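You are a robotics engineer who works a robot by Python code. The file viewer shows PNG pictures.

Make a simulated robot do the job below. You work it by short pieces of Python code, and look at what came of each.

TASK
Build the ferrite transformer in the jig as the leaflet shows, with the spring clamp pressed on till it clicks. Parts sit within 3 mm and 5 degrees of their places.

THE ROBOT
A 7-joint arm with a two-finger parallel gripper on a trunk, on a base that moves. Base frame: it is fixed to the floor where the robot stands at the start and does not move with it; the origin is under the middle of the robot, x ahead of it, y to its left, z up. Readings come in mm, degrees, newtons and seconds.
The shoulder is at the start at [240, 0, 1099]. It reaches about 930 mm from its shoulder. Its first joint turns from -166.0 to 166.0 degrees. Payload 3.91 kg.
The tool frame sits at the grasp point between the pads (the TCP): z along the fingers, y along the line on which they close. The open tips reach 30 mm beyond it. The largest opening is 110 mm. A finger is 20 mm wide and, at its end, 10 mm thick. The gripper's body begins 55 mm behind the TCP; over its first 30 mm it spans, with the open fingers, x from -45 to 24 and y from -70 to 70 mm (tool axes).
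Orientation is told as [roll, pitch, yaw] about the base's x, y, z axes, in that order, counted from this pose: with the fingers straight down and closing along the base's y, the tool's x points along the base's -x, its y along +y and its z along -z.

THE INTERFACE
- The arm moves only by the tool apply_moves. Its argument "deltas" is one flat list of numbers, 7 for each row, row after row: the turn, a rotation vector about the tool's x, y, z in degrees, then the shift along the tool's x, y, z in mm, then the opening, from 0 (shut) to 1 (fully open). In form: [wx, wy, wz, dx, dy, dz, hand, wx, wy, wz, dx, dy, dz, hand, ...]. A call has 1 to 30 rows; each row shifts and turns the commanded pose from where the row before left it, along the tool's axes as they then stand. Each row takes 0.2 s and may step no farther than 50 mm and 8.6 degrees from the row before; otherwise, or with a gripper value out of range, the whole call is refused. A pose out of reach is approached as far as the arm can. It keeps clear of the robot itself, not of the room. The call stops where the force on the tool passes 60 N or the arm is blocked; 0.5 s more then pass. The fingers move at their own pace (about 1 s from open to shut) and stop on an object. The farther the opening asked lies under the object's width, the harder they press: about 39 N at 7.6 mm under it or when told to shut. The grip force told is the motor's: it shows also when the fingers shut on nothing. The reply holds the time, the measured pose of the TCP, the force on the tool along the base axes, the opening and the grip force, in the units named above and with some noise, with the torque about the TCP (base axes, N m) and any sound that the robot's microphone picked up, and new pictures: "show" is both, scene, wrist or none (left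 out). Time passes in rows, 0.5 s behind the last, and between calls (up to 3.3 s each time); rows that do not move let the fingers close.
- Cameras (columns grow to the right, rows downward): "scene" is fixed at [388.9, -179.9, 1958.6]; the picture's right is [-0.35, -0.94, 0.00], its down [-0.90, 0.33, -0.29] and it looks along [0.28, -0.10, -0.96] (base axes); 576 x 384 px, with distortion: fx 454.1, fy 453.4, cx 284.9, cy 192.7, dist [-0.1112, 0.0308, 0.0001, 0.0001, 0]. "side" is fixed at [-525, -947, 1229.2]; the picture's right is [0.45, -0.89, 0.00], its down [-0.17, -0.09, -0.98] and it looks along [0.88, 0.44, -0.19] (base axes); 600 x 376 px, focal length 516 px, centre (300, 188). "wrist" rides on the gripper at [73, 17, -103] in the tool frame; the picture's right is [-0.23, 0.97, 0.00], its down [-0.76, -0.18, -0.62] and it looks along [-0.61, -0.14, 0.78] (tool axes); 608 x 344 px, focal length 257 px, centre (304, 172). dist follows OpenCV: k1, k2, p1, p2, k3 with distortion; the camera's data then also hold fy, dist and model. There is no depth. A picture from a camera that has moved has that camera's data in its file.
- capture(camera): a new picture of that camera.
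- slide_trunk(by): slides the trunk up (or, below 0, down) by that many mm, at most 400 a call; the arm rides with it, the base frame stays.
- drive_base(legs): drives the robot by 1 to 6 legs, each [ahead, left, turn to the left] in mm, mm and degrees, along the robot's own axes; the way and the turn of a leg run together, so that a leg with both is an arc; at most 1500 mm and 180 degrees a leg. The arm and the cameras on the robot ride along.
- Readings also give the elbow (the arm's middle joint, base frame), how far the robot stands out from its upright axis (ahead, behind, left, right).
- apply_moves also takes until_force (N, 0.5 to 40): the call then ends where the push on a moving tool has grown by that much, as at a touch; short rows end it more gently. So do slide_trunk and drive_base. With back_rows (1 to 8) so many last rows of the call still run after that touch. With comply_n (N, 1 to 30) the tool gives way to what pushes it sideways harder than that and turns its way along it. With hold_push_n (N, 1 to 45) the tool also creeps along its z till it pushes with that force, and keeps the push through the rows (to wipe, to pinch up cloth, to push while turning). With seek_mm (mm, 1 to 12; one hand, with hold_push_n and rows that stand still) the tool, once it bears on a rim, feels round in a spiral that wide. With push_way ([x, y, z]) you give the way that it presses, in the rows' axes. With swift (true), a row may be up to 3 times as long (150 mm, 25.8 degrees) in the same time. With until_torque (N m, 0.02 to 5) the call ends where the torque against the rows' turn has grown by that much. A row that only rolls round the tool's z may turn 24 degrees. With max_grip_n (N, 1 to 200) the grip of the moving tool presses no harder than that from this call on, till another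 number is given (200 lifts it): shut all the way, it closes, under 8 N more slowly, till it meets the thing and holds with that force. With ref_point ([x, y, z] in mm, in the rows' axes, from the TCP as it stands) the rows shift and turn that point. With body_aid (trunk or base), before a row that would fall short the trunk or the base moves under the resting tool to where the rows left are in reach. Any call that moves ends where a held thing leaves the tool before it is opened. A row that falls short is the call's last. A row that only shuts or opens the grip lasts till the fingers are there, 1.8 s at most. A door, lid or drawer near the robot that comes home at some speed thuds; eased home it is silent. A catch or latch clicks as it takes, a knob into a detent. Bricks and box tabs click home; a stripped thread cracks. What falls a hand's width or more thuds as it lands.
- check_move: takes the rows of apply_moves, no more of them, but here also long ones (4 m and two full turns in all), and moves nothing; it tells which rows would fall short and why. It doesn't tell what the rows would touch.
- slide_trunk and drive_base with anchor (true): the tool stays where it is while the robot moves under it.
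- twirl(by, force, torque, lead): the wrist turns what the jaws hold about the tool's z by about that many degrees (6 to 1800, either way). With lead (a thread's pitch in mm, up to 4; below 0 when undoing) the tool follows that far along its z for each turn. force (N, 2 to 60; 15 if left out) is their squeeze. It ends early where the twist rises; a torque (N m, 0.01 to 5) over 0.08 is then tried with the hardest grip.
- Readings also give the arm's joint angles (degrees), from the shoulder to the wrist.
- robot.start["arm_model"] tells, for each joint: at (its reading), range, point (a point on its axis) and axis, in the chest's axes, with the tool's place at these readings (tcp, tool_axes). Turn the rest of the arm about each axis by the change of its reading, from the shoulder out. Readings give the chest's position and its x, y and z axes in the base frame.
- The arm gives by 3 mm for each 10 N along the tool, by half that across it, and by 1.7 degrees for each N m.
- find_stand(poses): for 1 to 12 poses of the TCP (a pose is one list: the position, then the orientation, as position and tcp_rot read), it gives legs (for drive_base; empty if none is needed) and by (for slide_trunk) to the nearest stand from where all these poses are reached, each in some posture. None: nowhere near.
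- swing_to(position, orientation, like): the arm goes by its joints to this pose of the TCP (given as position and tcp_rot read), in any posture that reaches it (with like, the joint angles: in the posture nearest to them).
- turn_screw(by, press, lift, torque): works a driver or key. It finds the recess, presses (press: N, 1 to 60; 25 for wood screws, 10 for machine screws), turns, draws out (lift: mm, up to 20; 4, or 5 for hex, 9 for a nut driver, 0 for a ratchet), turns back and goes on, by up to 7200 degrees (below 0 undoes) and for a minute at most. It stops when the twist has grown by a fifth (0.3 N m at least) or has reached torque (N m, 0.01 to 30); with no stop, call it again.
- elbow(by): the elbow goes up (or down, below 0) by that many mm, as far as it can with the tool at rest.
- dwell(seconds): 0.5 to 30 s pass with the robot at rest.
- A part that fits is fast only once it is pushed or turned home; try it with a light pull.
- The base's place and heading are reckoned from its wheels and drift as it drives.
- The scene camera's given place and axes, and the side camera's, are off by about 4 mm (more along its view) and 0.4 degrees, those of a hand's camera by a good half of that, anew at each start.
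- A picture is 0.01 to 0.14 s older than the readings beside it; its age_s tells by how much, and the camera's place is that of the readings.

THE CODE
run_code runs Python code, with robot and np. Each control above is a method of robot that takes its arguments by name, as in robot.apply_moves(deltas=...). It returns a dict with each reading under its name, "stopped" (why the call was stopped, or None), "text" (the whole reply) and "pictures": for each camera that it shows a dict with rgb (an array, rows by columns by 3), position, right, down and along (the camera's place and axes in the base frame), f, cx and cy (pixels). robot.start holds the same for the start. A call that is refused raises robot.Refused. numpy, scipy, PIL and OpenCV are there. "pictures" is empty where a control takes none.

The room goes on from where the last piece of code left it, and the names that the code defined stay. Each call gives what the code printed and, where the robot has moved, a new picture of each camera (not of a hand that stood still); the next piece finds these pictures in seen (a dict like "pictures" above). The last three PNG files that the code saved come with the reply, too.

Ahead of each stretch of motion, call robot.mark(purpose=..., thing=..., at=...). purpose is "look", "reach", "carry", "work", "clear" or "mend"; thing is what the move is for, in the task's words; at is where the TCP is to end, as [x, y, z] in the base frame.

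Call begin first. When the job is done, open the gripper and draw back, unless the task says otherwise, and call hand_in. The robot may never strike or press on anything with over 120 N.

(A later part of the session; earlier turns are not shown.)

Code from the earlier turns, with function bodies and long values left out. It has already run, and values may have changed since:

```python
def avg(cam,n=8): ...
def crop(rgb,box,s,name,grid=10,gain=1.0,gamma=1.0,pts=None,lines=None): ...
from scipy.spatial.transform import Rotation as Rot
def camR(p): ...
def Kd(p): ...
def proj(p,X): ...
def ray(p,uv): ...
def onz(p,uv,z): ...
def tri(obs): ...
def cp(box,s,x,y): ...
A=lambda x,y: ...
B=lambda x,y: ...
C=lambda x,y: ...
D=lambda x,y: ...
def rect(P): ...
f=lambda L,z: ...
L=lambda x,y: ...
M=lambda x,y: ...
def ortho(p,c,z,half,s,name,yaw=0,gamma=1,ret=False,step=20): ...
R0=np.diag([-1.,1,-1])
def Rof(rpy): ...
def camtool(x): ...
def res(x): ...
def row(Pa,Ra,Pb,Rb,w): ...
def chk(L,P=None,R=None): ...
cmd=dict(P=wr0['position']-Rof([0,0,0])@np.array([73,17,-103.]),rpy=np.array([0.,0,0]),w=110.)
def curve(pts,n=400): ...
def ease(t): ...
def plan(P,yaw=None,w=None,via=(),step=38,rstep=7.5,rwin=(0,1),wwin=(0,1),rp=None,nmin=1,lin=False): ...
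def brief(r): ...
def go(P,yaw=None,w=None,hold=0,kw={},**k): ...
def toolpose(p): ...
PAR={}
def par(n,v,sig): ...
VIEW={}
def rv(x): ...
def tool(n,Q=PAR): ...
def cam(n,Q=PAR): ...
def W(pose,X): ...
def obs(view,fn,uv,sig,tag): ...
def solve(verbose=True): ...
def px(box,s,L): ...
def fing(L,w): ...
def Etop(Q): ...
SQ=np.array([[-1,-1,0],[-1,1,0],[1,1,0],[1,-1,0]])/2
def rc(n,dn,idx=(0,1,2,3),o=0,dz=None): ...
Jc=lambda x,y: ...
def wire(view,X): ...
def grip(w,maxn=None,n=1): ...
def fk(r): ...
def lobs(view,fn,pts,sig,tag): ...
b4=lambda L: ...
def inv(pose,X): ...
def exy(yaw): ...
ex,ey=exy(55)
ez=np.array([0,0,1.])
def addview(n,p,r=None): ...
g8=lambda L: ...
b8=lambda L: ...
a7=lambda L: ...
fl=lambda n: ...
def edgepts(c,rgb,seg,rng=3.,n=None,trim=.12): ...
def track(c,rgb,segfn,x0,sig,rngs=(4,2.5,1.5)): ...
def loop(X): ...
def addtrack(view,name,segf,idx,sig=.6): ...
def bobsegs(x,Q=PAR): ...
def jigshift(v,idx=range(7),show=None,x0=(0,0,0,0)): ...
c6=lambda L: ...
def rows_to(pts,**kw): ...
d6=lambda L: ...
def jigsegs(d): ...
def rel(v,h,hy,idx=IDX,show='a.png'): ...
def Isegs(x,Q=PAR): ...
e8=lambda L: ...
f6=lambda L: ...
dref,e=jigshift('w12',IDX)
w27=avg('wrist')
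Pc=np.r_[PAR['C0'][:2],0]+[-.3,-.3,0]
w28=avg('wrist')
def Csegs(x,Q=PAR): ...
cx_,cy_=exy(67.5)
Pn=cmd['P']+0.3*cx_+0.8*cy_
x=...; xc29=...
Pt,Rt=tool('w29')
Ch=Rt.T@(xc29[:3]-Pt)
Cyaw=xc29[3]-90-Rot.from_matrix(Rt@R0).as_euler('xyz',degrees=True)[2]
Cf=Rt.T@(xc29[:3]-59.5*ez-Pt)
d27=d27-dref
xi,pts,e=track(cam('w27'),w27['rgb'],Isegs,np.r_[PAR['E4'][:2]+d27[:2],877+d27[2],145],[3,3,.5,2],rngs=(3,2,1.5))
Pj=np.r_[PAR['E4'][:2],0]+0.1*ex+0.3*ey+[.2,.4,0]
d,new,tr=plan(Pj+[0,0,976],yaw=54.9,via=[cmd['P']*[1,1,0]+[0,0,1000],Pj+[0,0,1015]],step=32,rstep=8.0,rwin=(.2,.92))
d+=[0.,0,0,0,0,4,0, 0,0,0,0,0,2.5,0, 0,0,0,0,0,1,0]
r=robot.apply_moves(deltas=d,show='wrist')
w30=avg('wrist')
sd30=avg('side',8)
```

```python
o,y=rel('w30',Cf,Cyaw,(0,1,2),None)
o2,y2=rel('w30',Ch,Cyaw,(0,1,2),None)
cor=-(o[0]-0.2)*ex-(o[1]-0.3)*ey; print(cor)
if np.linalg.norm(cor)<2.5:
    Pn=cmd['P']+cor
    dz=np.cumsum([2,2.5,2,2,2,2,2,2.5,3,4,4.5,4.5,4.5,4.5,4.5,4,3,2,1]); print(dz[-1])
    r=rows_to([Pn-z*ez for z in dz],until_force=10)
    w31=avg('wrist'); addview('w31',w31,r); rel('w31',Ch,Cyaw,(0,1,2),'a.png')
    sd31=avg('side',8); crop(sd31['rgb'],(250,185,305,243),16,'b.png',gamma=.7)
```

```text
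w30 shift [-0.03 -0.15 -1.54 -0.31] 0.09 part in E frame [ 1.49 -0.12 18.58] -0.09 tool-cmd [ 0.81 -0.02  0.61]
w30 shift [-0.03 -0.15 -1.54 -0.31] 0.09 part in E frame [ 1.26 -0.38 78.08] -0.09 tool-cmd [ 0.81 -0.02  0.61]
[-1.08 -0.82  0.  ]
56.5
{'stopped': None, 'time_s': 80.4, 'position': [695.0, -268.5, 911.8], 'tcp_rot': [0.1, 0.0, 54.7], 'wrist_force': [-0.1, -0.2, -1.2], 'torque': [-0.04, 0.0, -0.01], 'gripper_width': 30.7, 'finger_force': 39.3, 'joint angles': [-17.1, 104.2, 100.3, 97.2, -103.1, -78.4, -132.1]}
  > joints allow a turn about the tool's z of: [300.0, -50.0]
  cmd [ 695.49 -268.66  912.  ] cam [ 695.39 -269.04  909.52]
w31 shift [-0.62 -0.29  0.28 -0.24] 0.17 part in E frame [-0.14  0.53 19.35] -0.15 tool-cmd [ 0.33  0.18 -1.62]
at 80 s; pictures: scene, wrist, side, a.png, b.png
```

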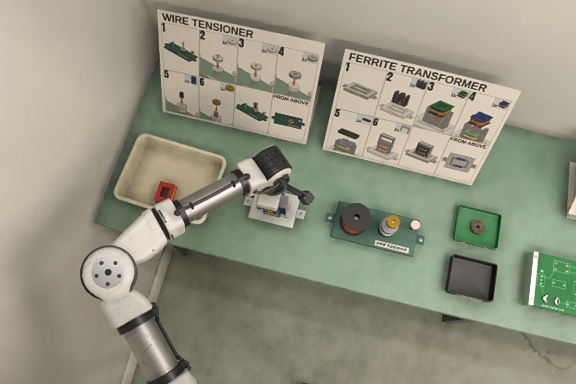

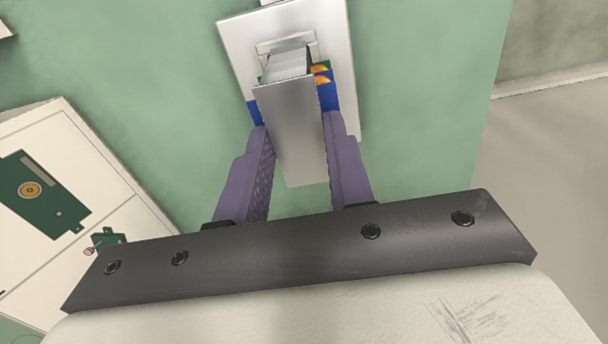

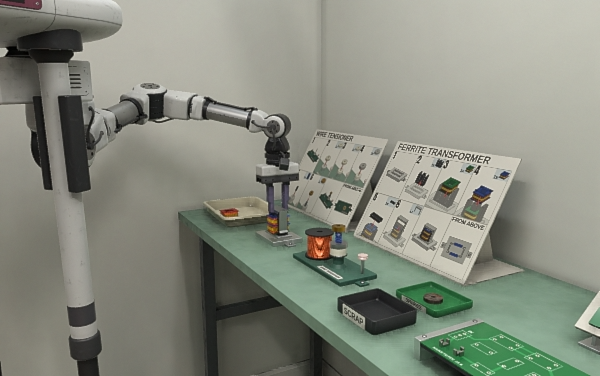

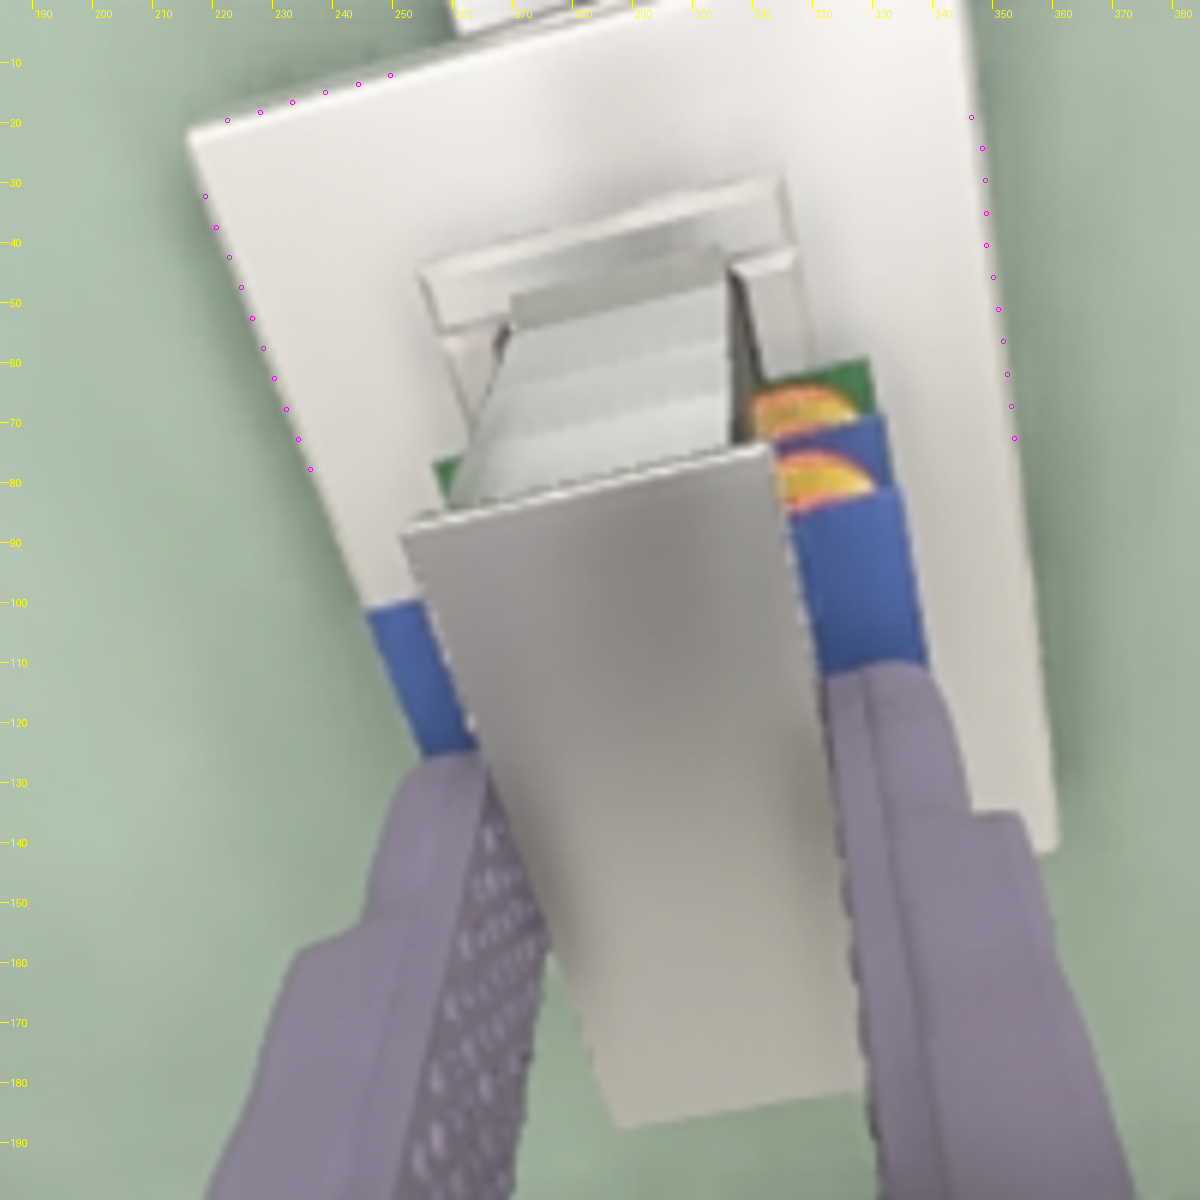

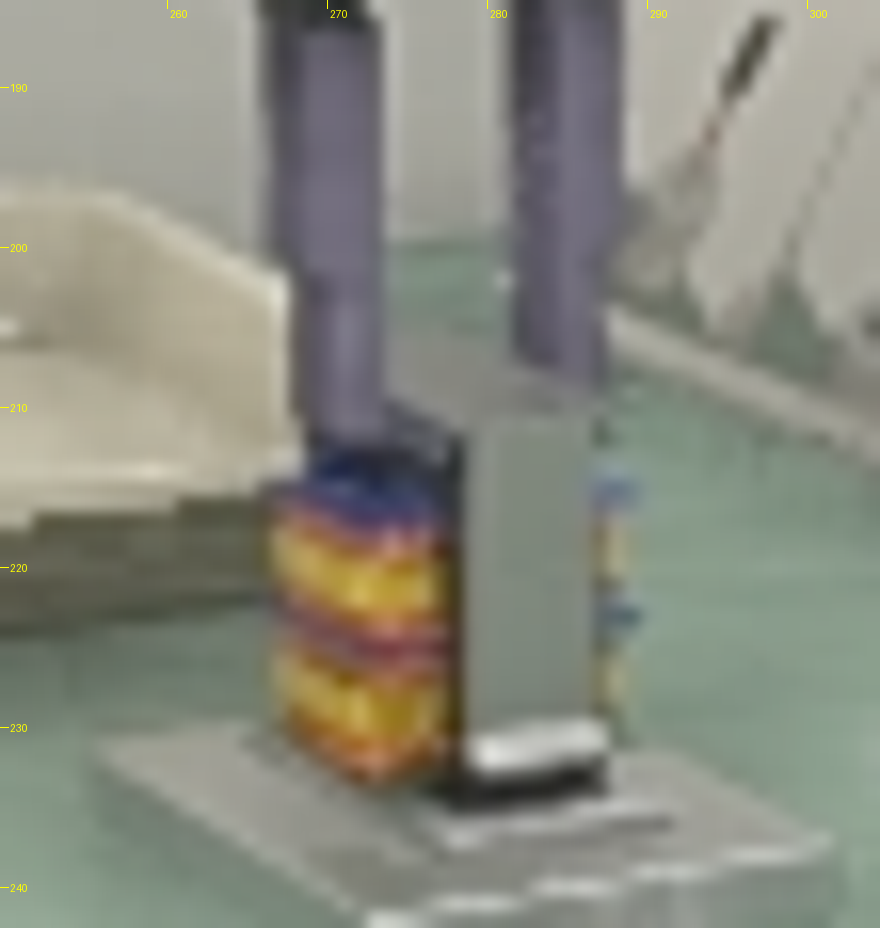

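```python
robot.mark(purpose='work',thing='spring clamp',at=[695.7,-268.5,902])
Pn=cmd['P']+0.25*ex-0.15*ey
dz=np.cumsum([1.2]*20)
r=rows_to([Pn-z*ez for z in dz],until_force=35)
w32=avg('wrist'); addview('w32',w32,r); rel('w32',Ch,Cyaw,(0,1,2),'a.png')
sd32=avg('side',8); crop(sd32['rgb'],(250,185,305,243),16,'b.png',gamma=.7)
print(r['text'])
```

```text
{'stopped': None, 'time_s': 84.6, 'position': [696.6, -267.2, 903.3], 'tcp_rot': [-0.5, 0.1, 54.7], 'wrist_force': [2.4, 4.1, 30.2], 'torque': [-0.02, 0.08, -0.02], 'gripper_width': 30.7, 'finger_force': 39.0, 'joint angles': [-17.1, 103.0, 100.6, 97.1, -101.7, -77.8, -132.3]}
  > joints allow a turn about the tool's z of: [300.0, -40.0]
  > heard: snap
  cmd [ 695.75 -268.54  888.  ] cam [ 695.   -267.93  902.92]
w32 shift [-0.68  0.61 -0.47  0.04] 0.24 part in E frame [ 0.47 -0.05 12.56] -0.44 tool-cmd [ 0.73  0.36 15.59]
time_s: 84.6
position: [696.6, -267.2, 903.3]
tcp_rot: [-0.5, 0.1, 54.7]
wrist_force: [2.4, 4.1, 30.2]
torque: [-0.02, 0.08, -0.02]
gripper_width: 30.7
finger_force: 39.0
joint angles: [-17.1, 103.0, 100.6, 97.1, -101.7, -77.8, -132.3]
elbow: [589.6, 69.9, 1172.1]
joints allow a turn about the tool's z of: [300.0, -40.0]
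trunk travel left (down, up): [-614.0, 68.0]
robot x, y, heading: [-0.1, -0.7, -0.2]
stands out: [755.0, 340.0, 340.0, 341.0]
chest position: [138.4, 1.0, 1099.7]
chest axes: [[1.0, 0.0002, 0.0023], [-0.0002, 1.0, -0.0013], [-0.0023, 0.0013, 1.0]]
heard: snap
at 85 s; pictures: scene, wrist, side, a.png, b.png
```

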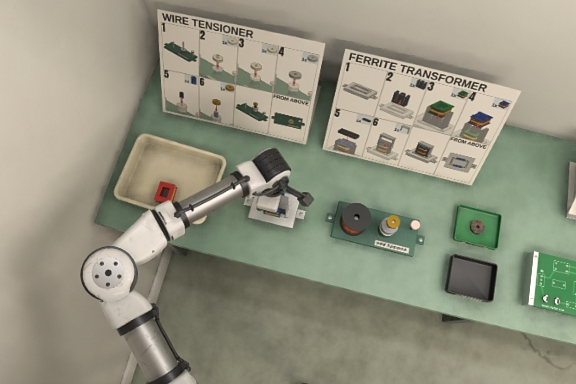

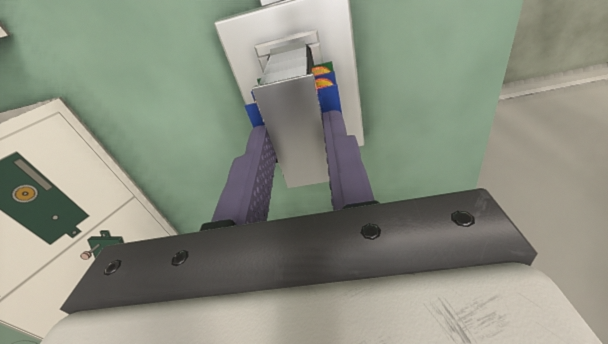

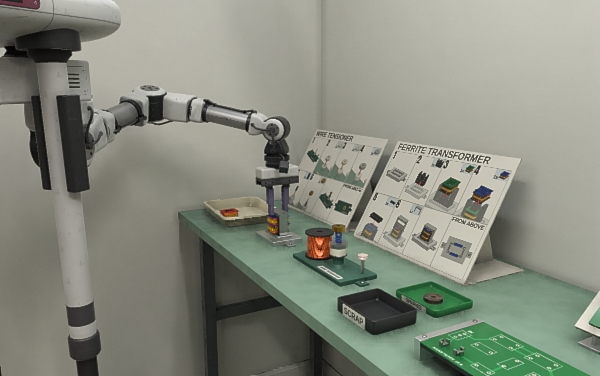

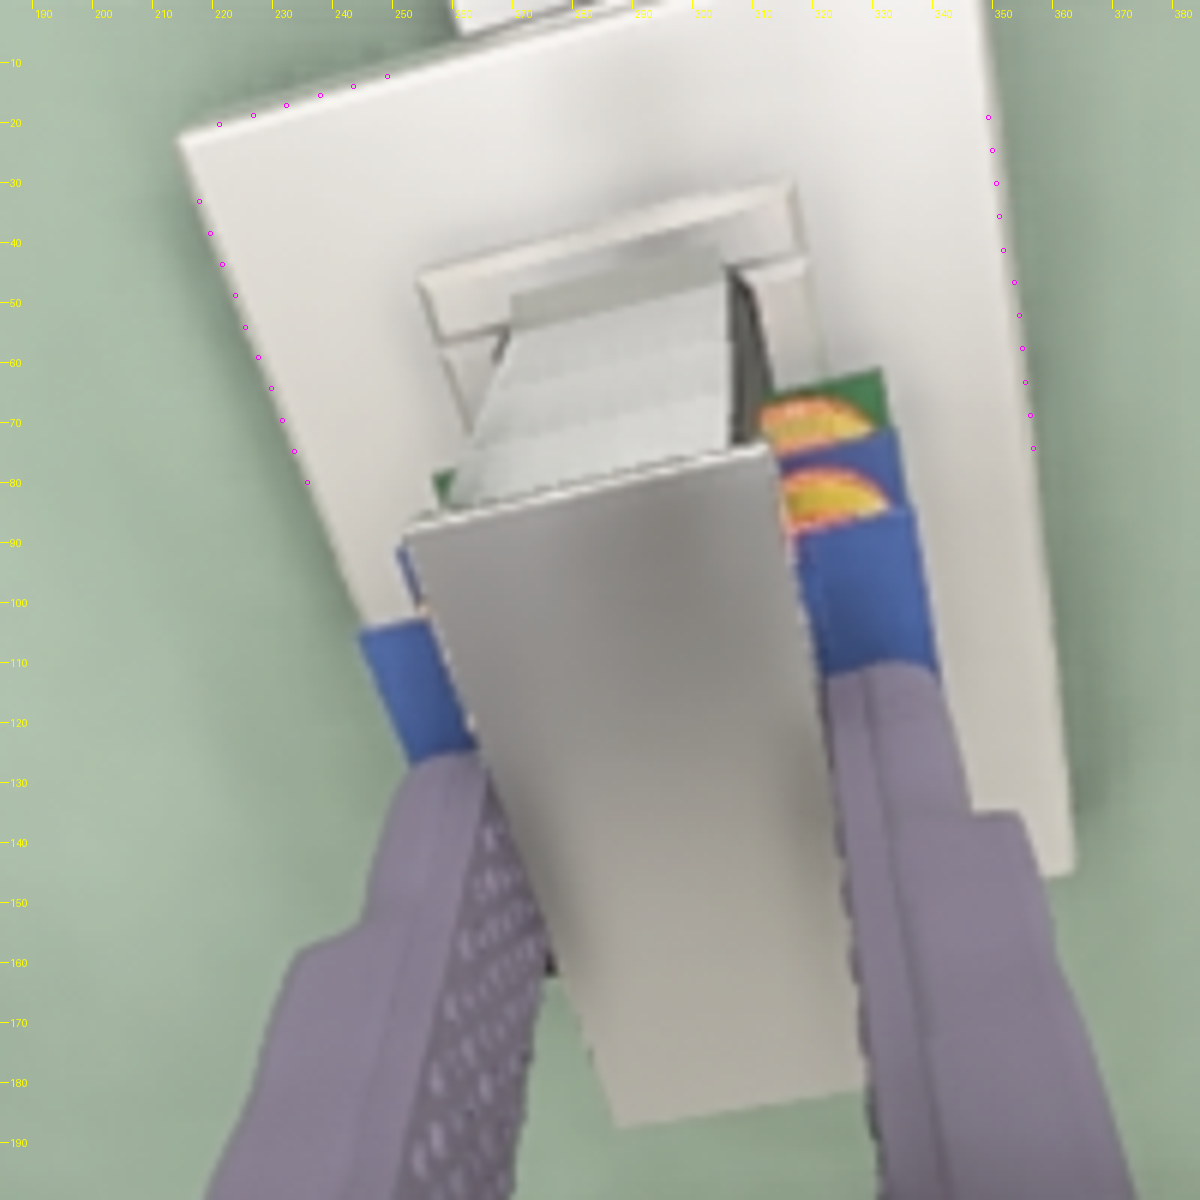

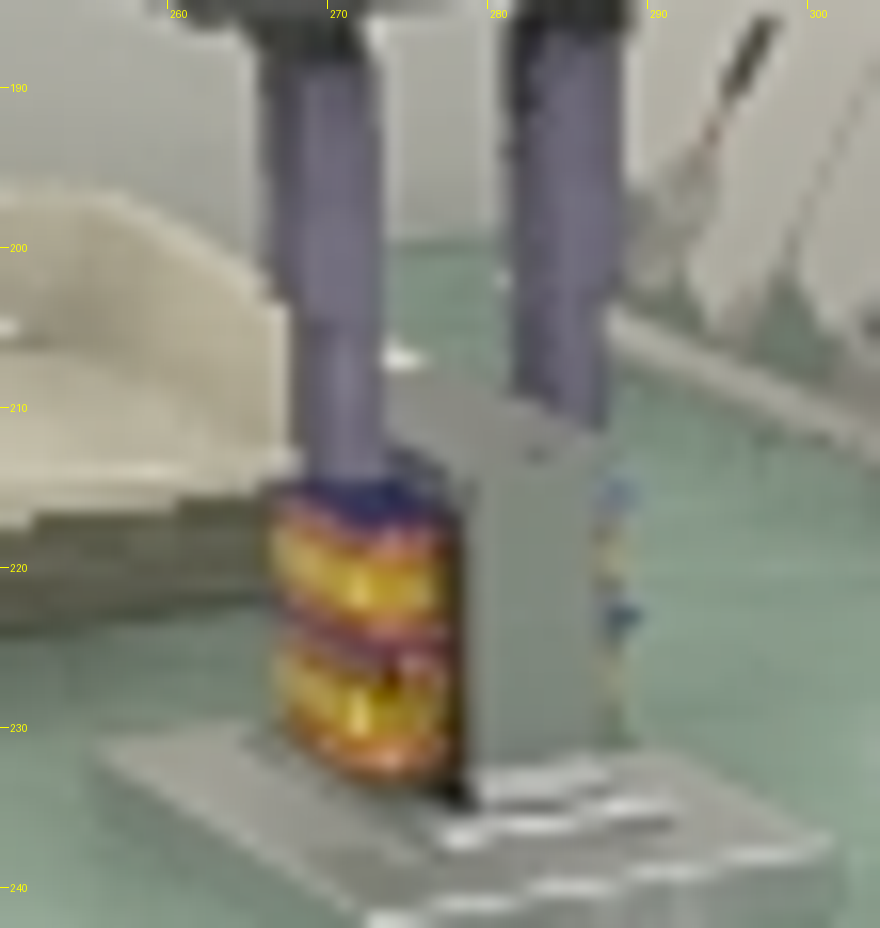

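```python
robot.mark(purpose='work',thing='spring clamp',at=[695.7,-268.5,904])
Pn=cmd['P'].copy()
r=rows_to([Pn+z*ez for z in [4,9,13,16,17.5,18.8,18.8,18.8,18.8]])
w33=avg('wrist'); addview('w33',w33,r); rel('w33',Ch,Cyaw,(0,1,2),'a.png')
```

```text
{'stopped': None, 'time_s': 86.5, 'position': [696.9, -267.5, 903.4], 'tcp_rot': [-0.2, 0.0, 54.7], 'wrist_force': [1.2, -1.8, -5.7], 'torque': [-0.12, -0.12, 0.01], 'gripper_width': 30.7, 'finger_force': 39.3, 'joint angles': [-17.1, 104.0, 101.0, 97.4, -102.7, -77.4, -132.2]}
  > mean force: [1.19, -1.4, -5.55]
  > joints allow a turn about the tool's z of: [300.0, -50.0]
  cmd [ 695.75 -268.54  906.8 ] cam [ 696.18 -269.8   902.36]
w33 shift [-0.28 -0.18 -0.99  0.12] 0.23 part in E frame [ 0.43 -0.39 12.84] -0.49 tool-cmd [ 1.07  0.07 -2.93]
at 87 s; pictures: scene, wrist, side, a.png
```

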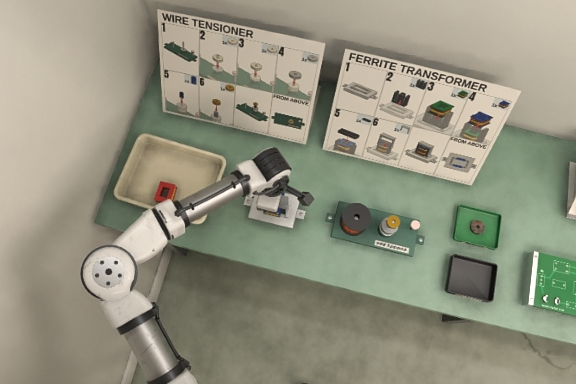

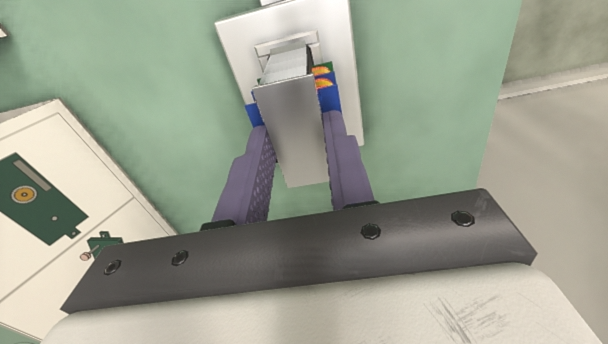

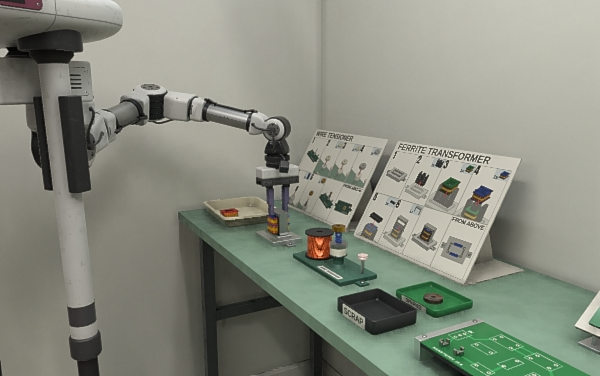

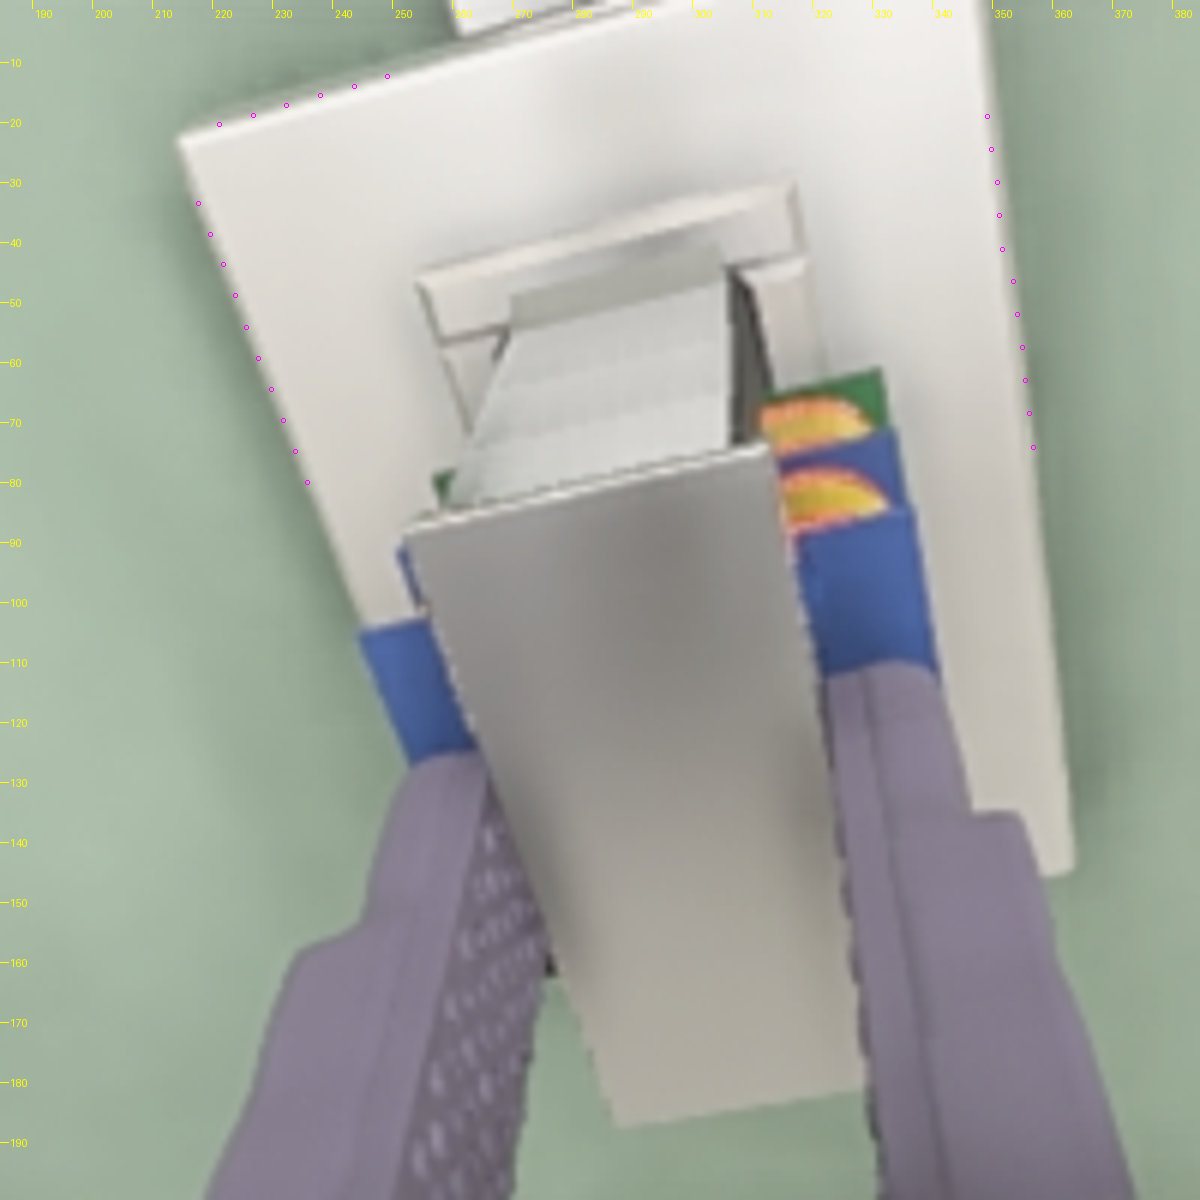

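```python
robot.mark(purpose='clear',thing='spring clamp',at=[665,-250,1010])
r=rows_to([cmd['P']-1.6*ez,cmd['P']-3.2*ez])
r=grip(50)
w34=avg('wrist'); addview('w34',w34,r)
r=go([665,-250,1010],w=110,via=[cmd['P']*[1,1,0]+[0,0,975]],step=26,wwin=(.15,1))
w35=avg('wrist'); addview('w35',w35,r); sc=avg('scene'); sd=avg('side')
for v in('w34','w35'):
    d,e=jigshift(v,(0,1,2)); d=d-dref
    xc,pts,e=track(cam(v),VIEW[v]['rgb'],Csegs,np.r_[PAR['E4'][:2]+d[:2],879.7+d[2],145],[3,3,1,2],rngs=(3,2,1.5))
    print(v,'clamp in jig frame',inv(PAR['J']+d,xc[:3]),xc[3]-90-PAR['J'][3]-d[3],e)
crop(w35['rgb'],(190,0,330,140),8,'a.png',gamma=.8)
crop(sc['rgb'],(238,175,312,234),15,'b.png',gamma=.9)
crop(sd['rgb'],(250,195,310,250),18,'c.png',gamma=.8)
```

```text
{'stopped': None, 'time_s': 87.1, 'position': [696.7, -267.3, 903.4], 'tcp_rot': [-0.3, 0.0, 54.7], 'wrist_force': [1.3, -2.2, -0.7], 'torque': [-0.15, -0.2, 0.01], 'gripper_width': 30.7, 'finger_force': 39.4, 'joint angles': [-17.2, 103.9, 101.0, 97.5, -102.5, -77.3, -132.2]}
  > joints allow a turn about the tool's z of: [300.0, -50.0]
  cmd [ 695.75 -268.54  903.6 ] cam [ 696.07 -268.81  902.81]
{'stopped': None, 'time_s': 87.9, 'position': [695.2, -266.0, 902.7], 'tcp_rot': [0.0, 0.2, 54.7], 'wrist_force': [-0.7, -0.2, 0.4], 'torque': [-0.03, -0.01, -0.01], 'gripper_width': 49.6, 'finger_force': 0.1, 'joint angles': [-17.3, 103.8, 101.0, 97.4, -102.7, -77.5, -132.1]}
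  > mean force: [1.11, -1.56, 0.55]
  > joints allow a turn about the tool's z of: [300.0, -50.0]
{'stopped': None, 'time_s': 89.5, 'position': [665.8, -249.1, 1008.8], 'tcp_rot': [-0.2, 0.3, 54.7], 'wrist_force': [-0.3, -0.1, 0.2], 'torque': [-0.03, -0.03, -0.01], 'gripper_width': 109.9, 'finger_force': 0.1, 'joint angles': [-23.0, 109.2, 88.1, 102.4, -109.2, -87.4, -134.1]}
  > joints allow a turn about the tool's z of: [310.0, -40.0]
  cmd [ 665. -250. 1010.] [ 0.   0.  54.9]  from cam [ 665.84 -249.18 1009.63] [-0.12  0.16 54.62]
w34 clamp in jig frame [[ 1.14  0.38 68.4 ]] -0.08025182857478474 0.3906928839809675
w35 clamp in jig frame [[-0.49  1.   70.86]] 0.21639904693243944 0.1006775300654576
at 90 s; pictures: scene, wrist, side, a.png, b.png, c.png
```

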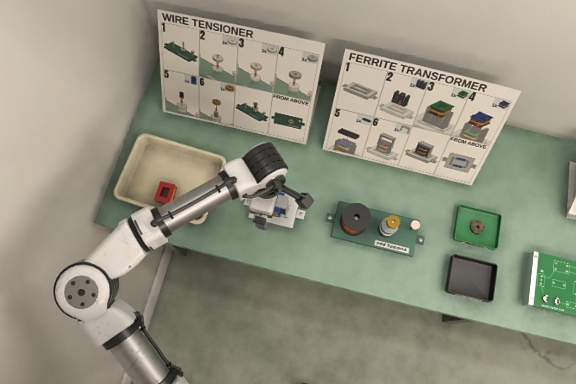

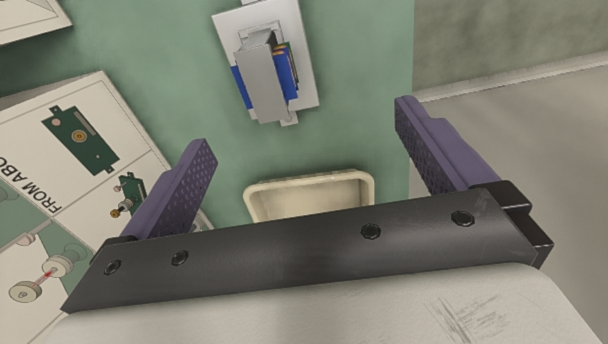

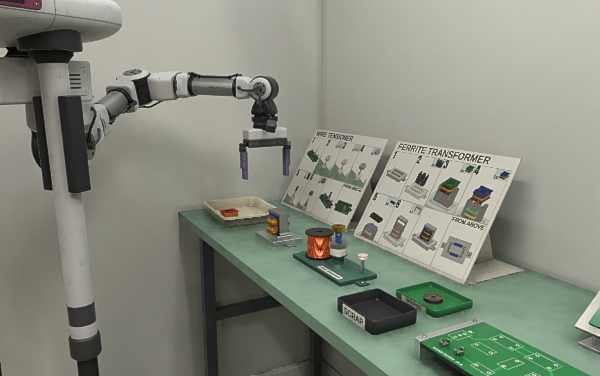

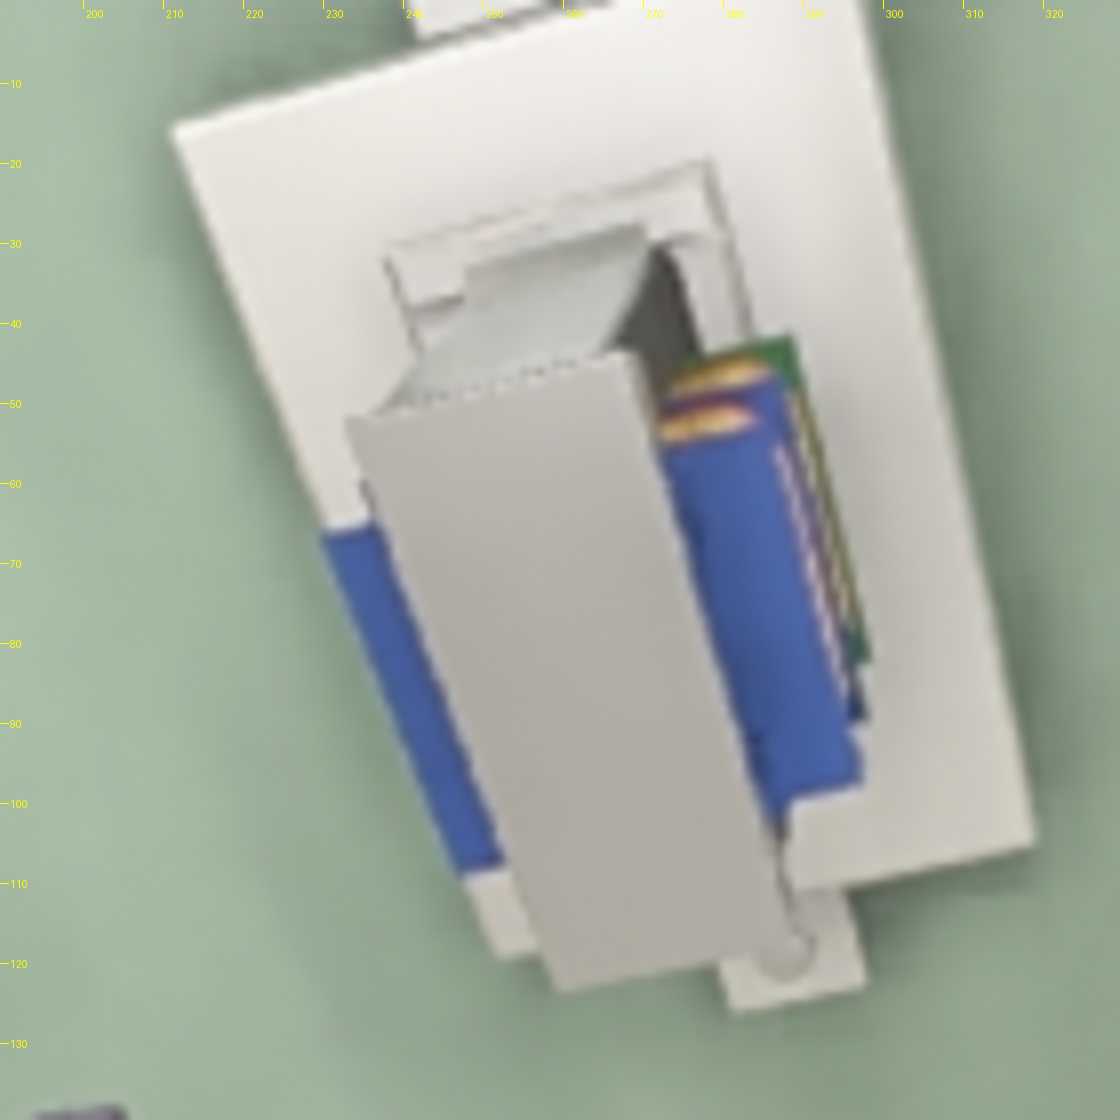

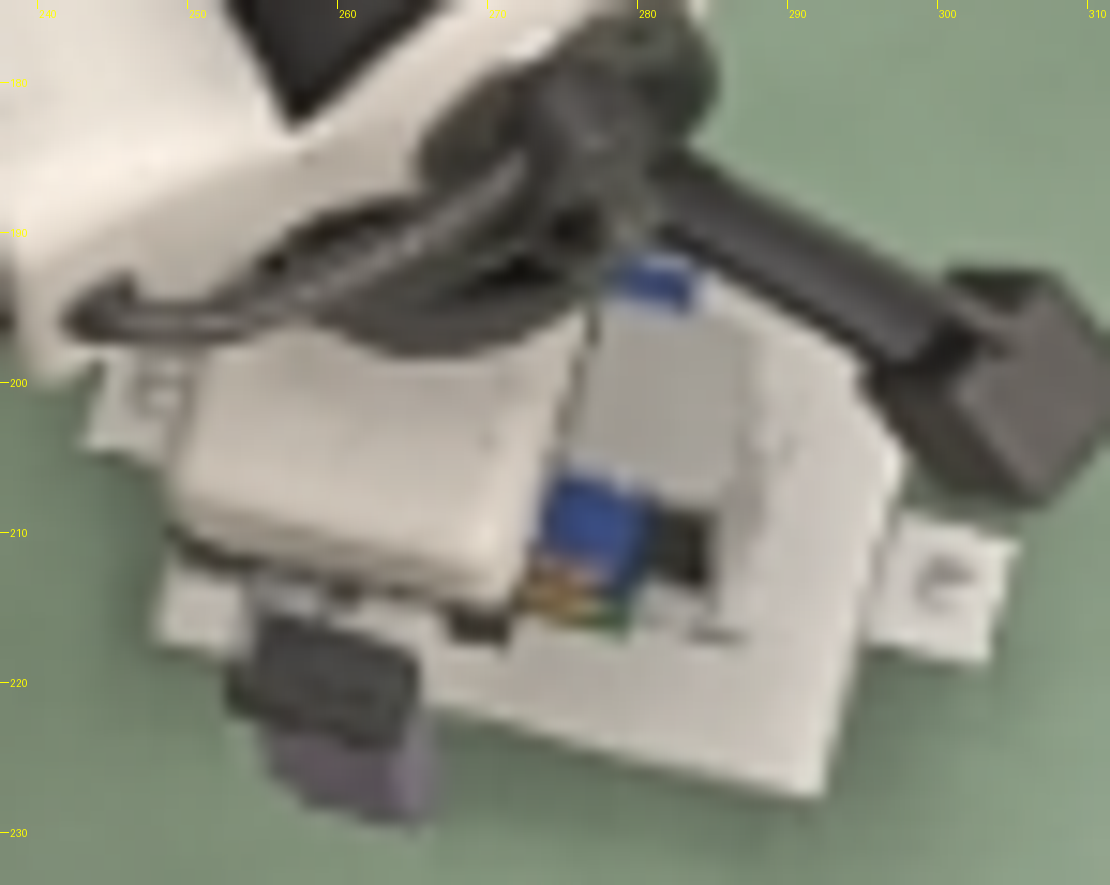

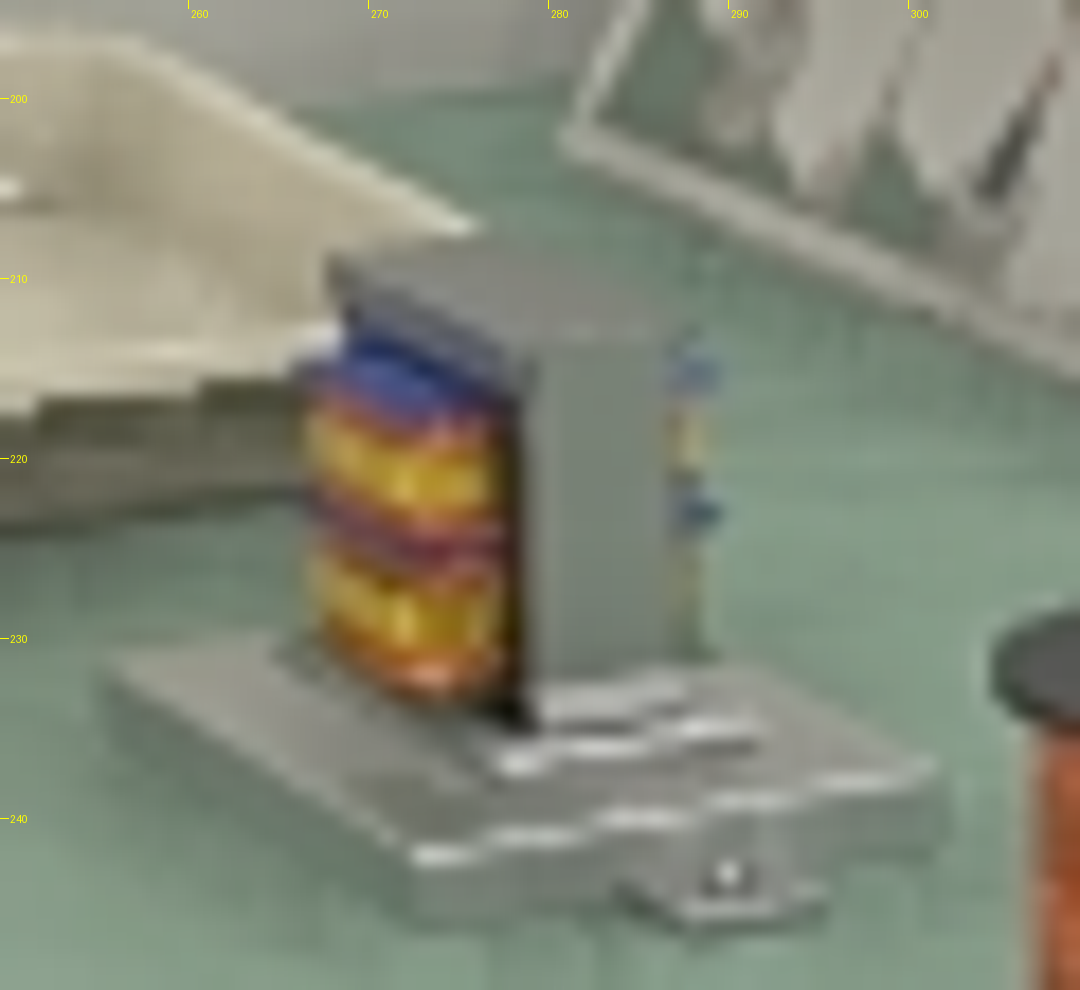

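Request:
hand_in()

```text
Handed in.
```

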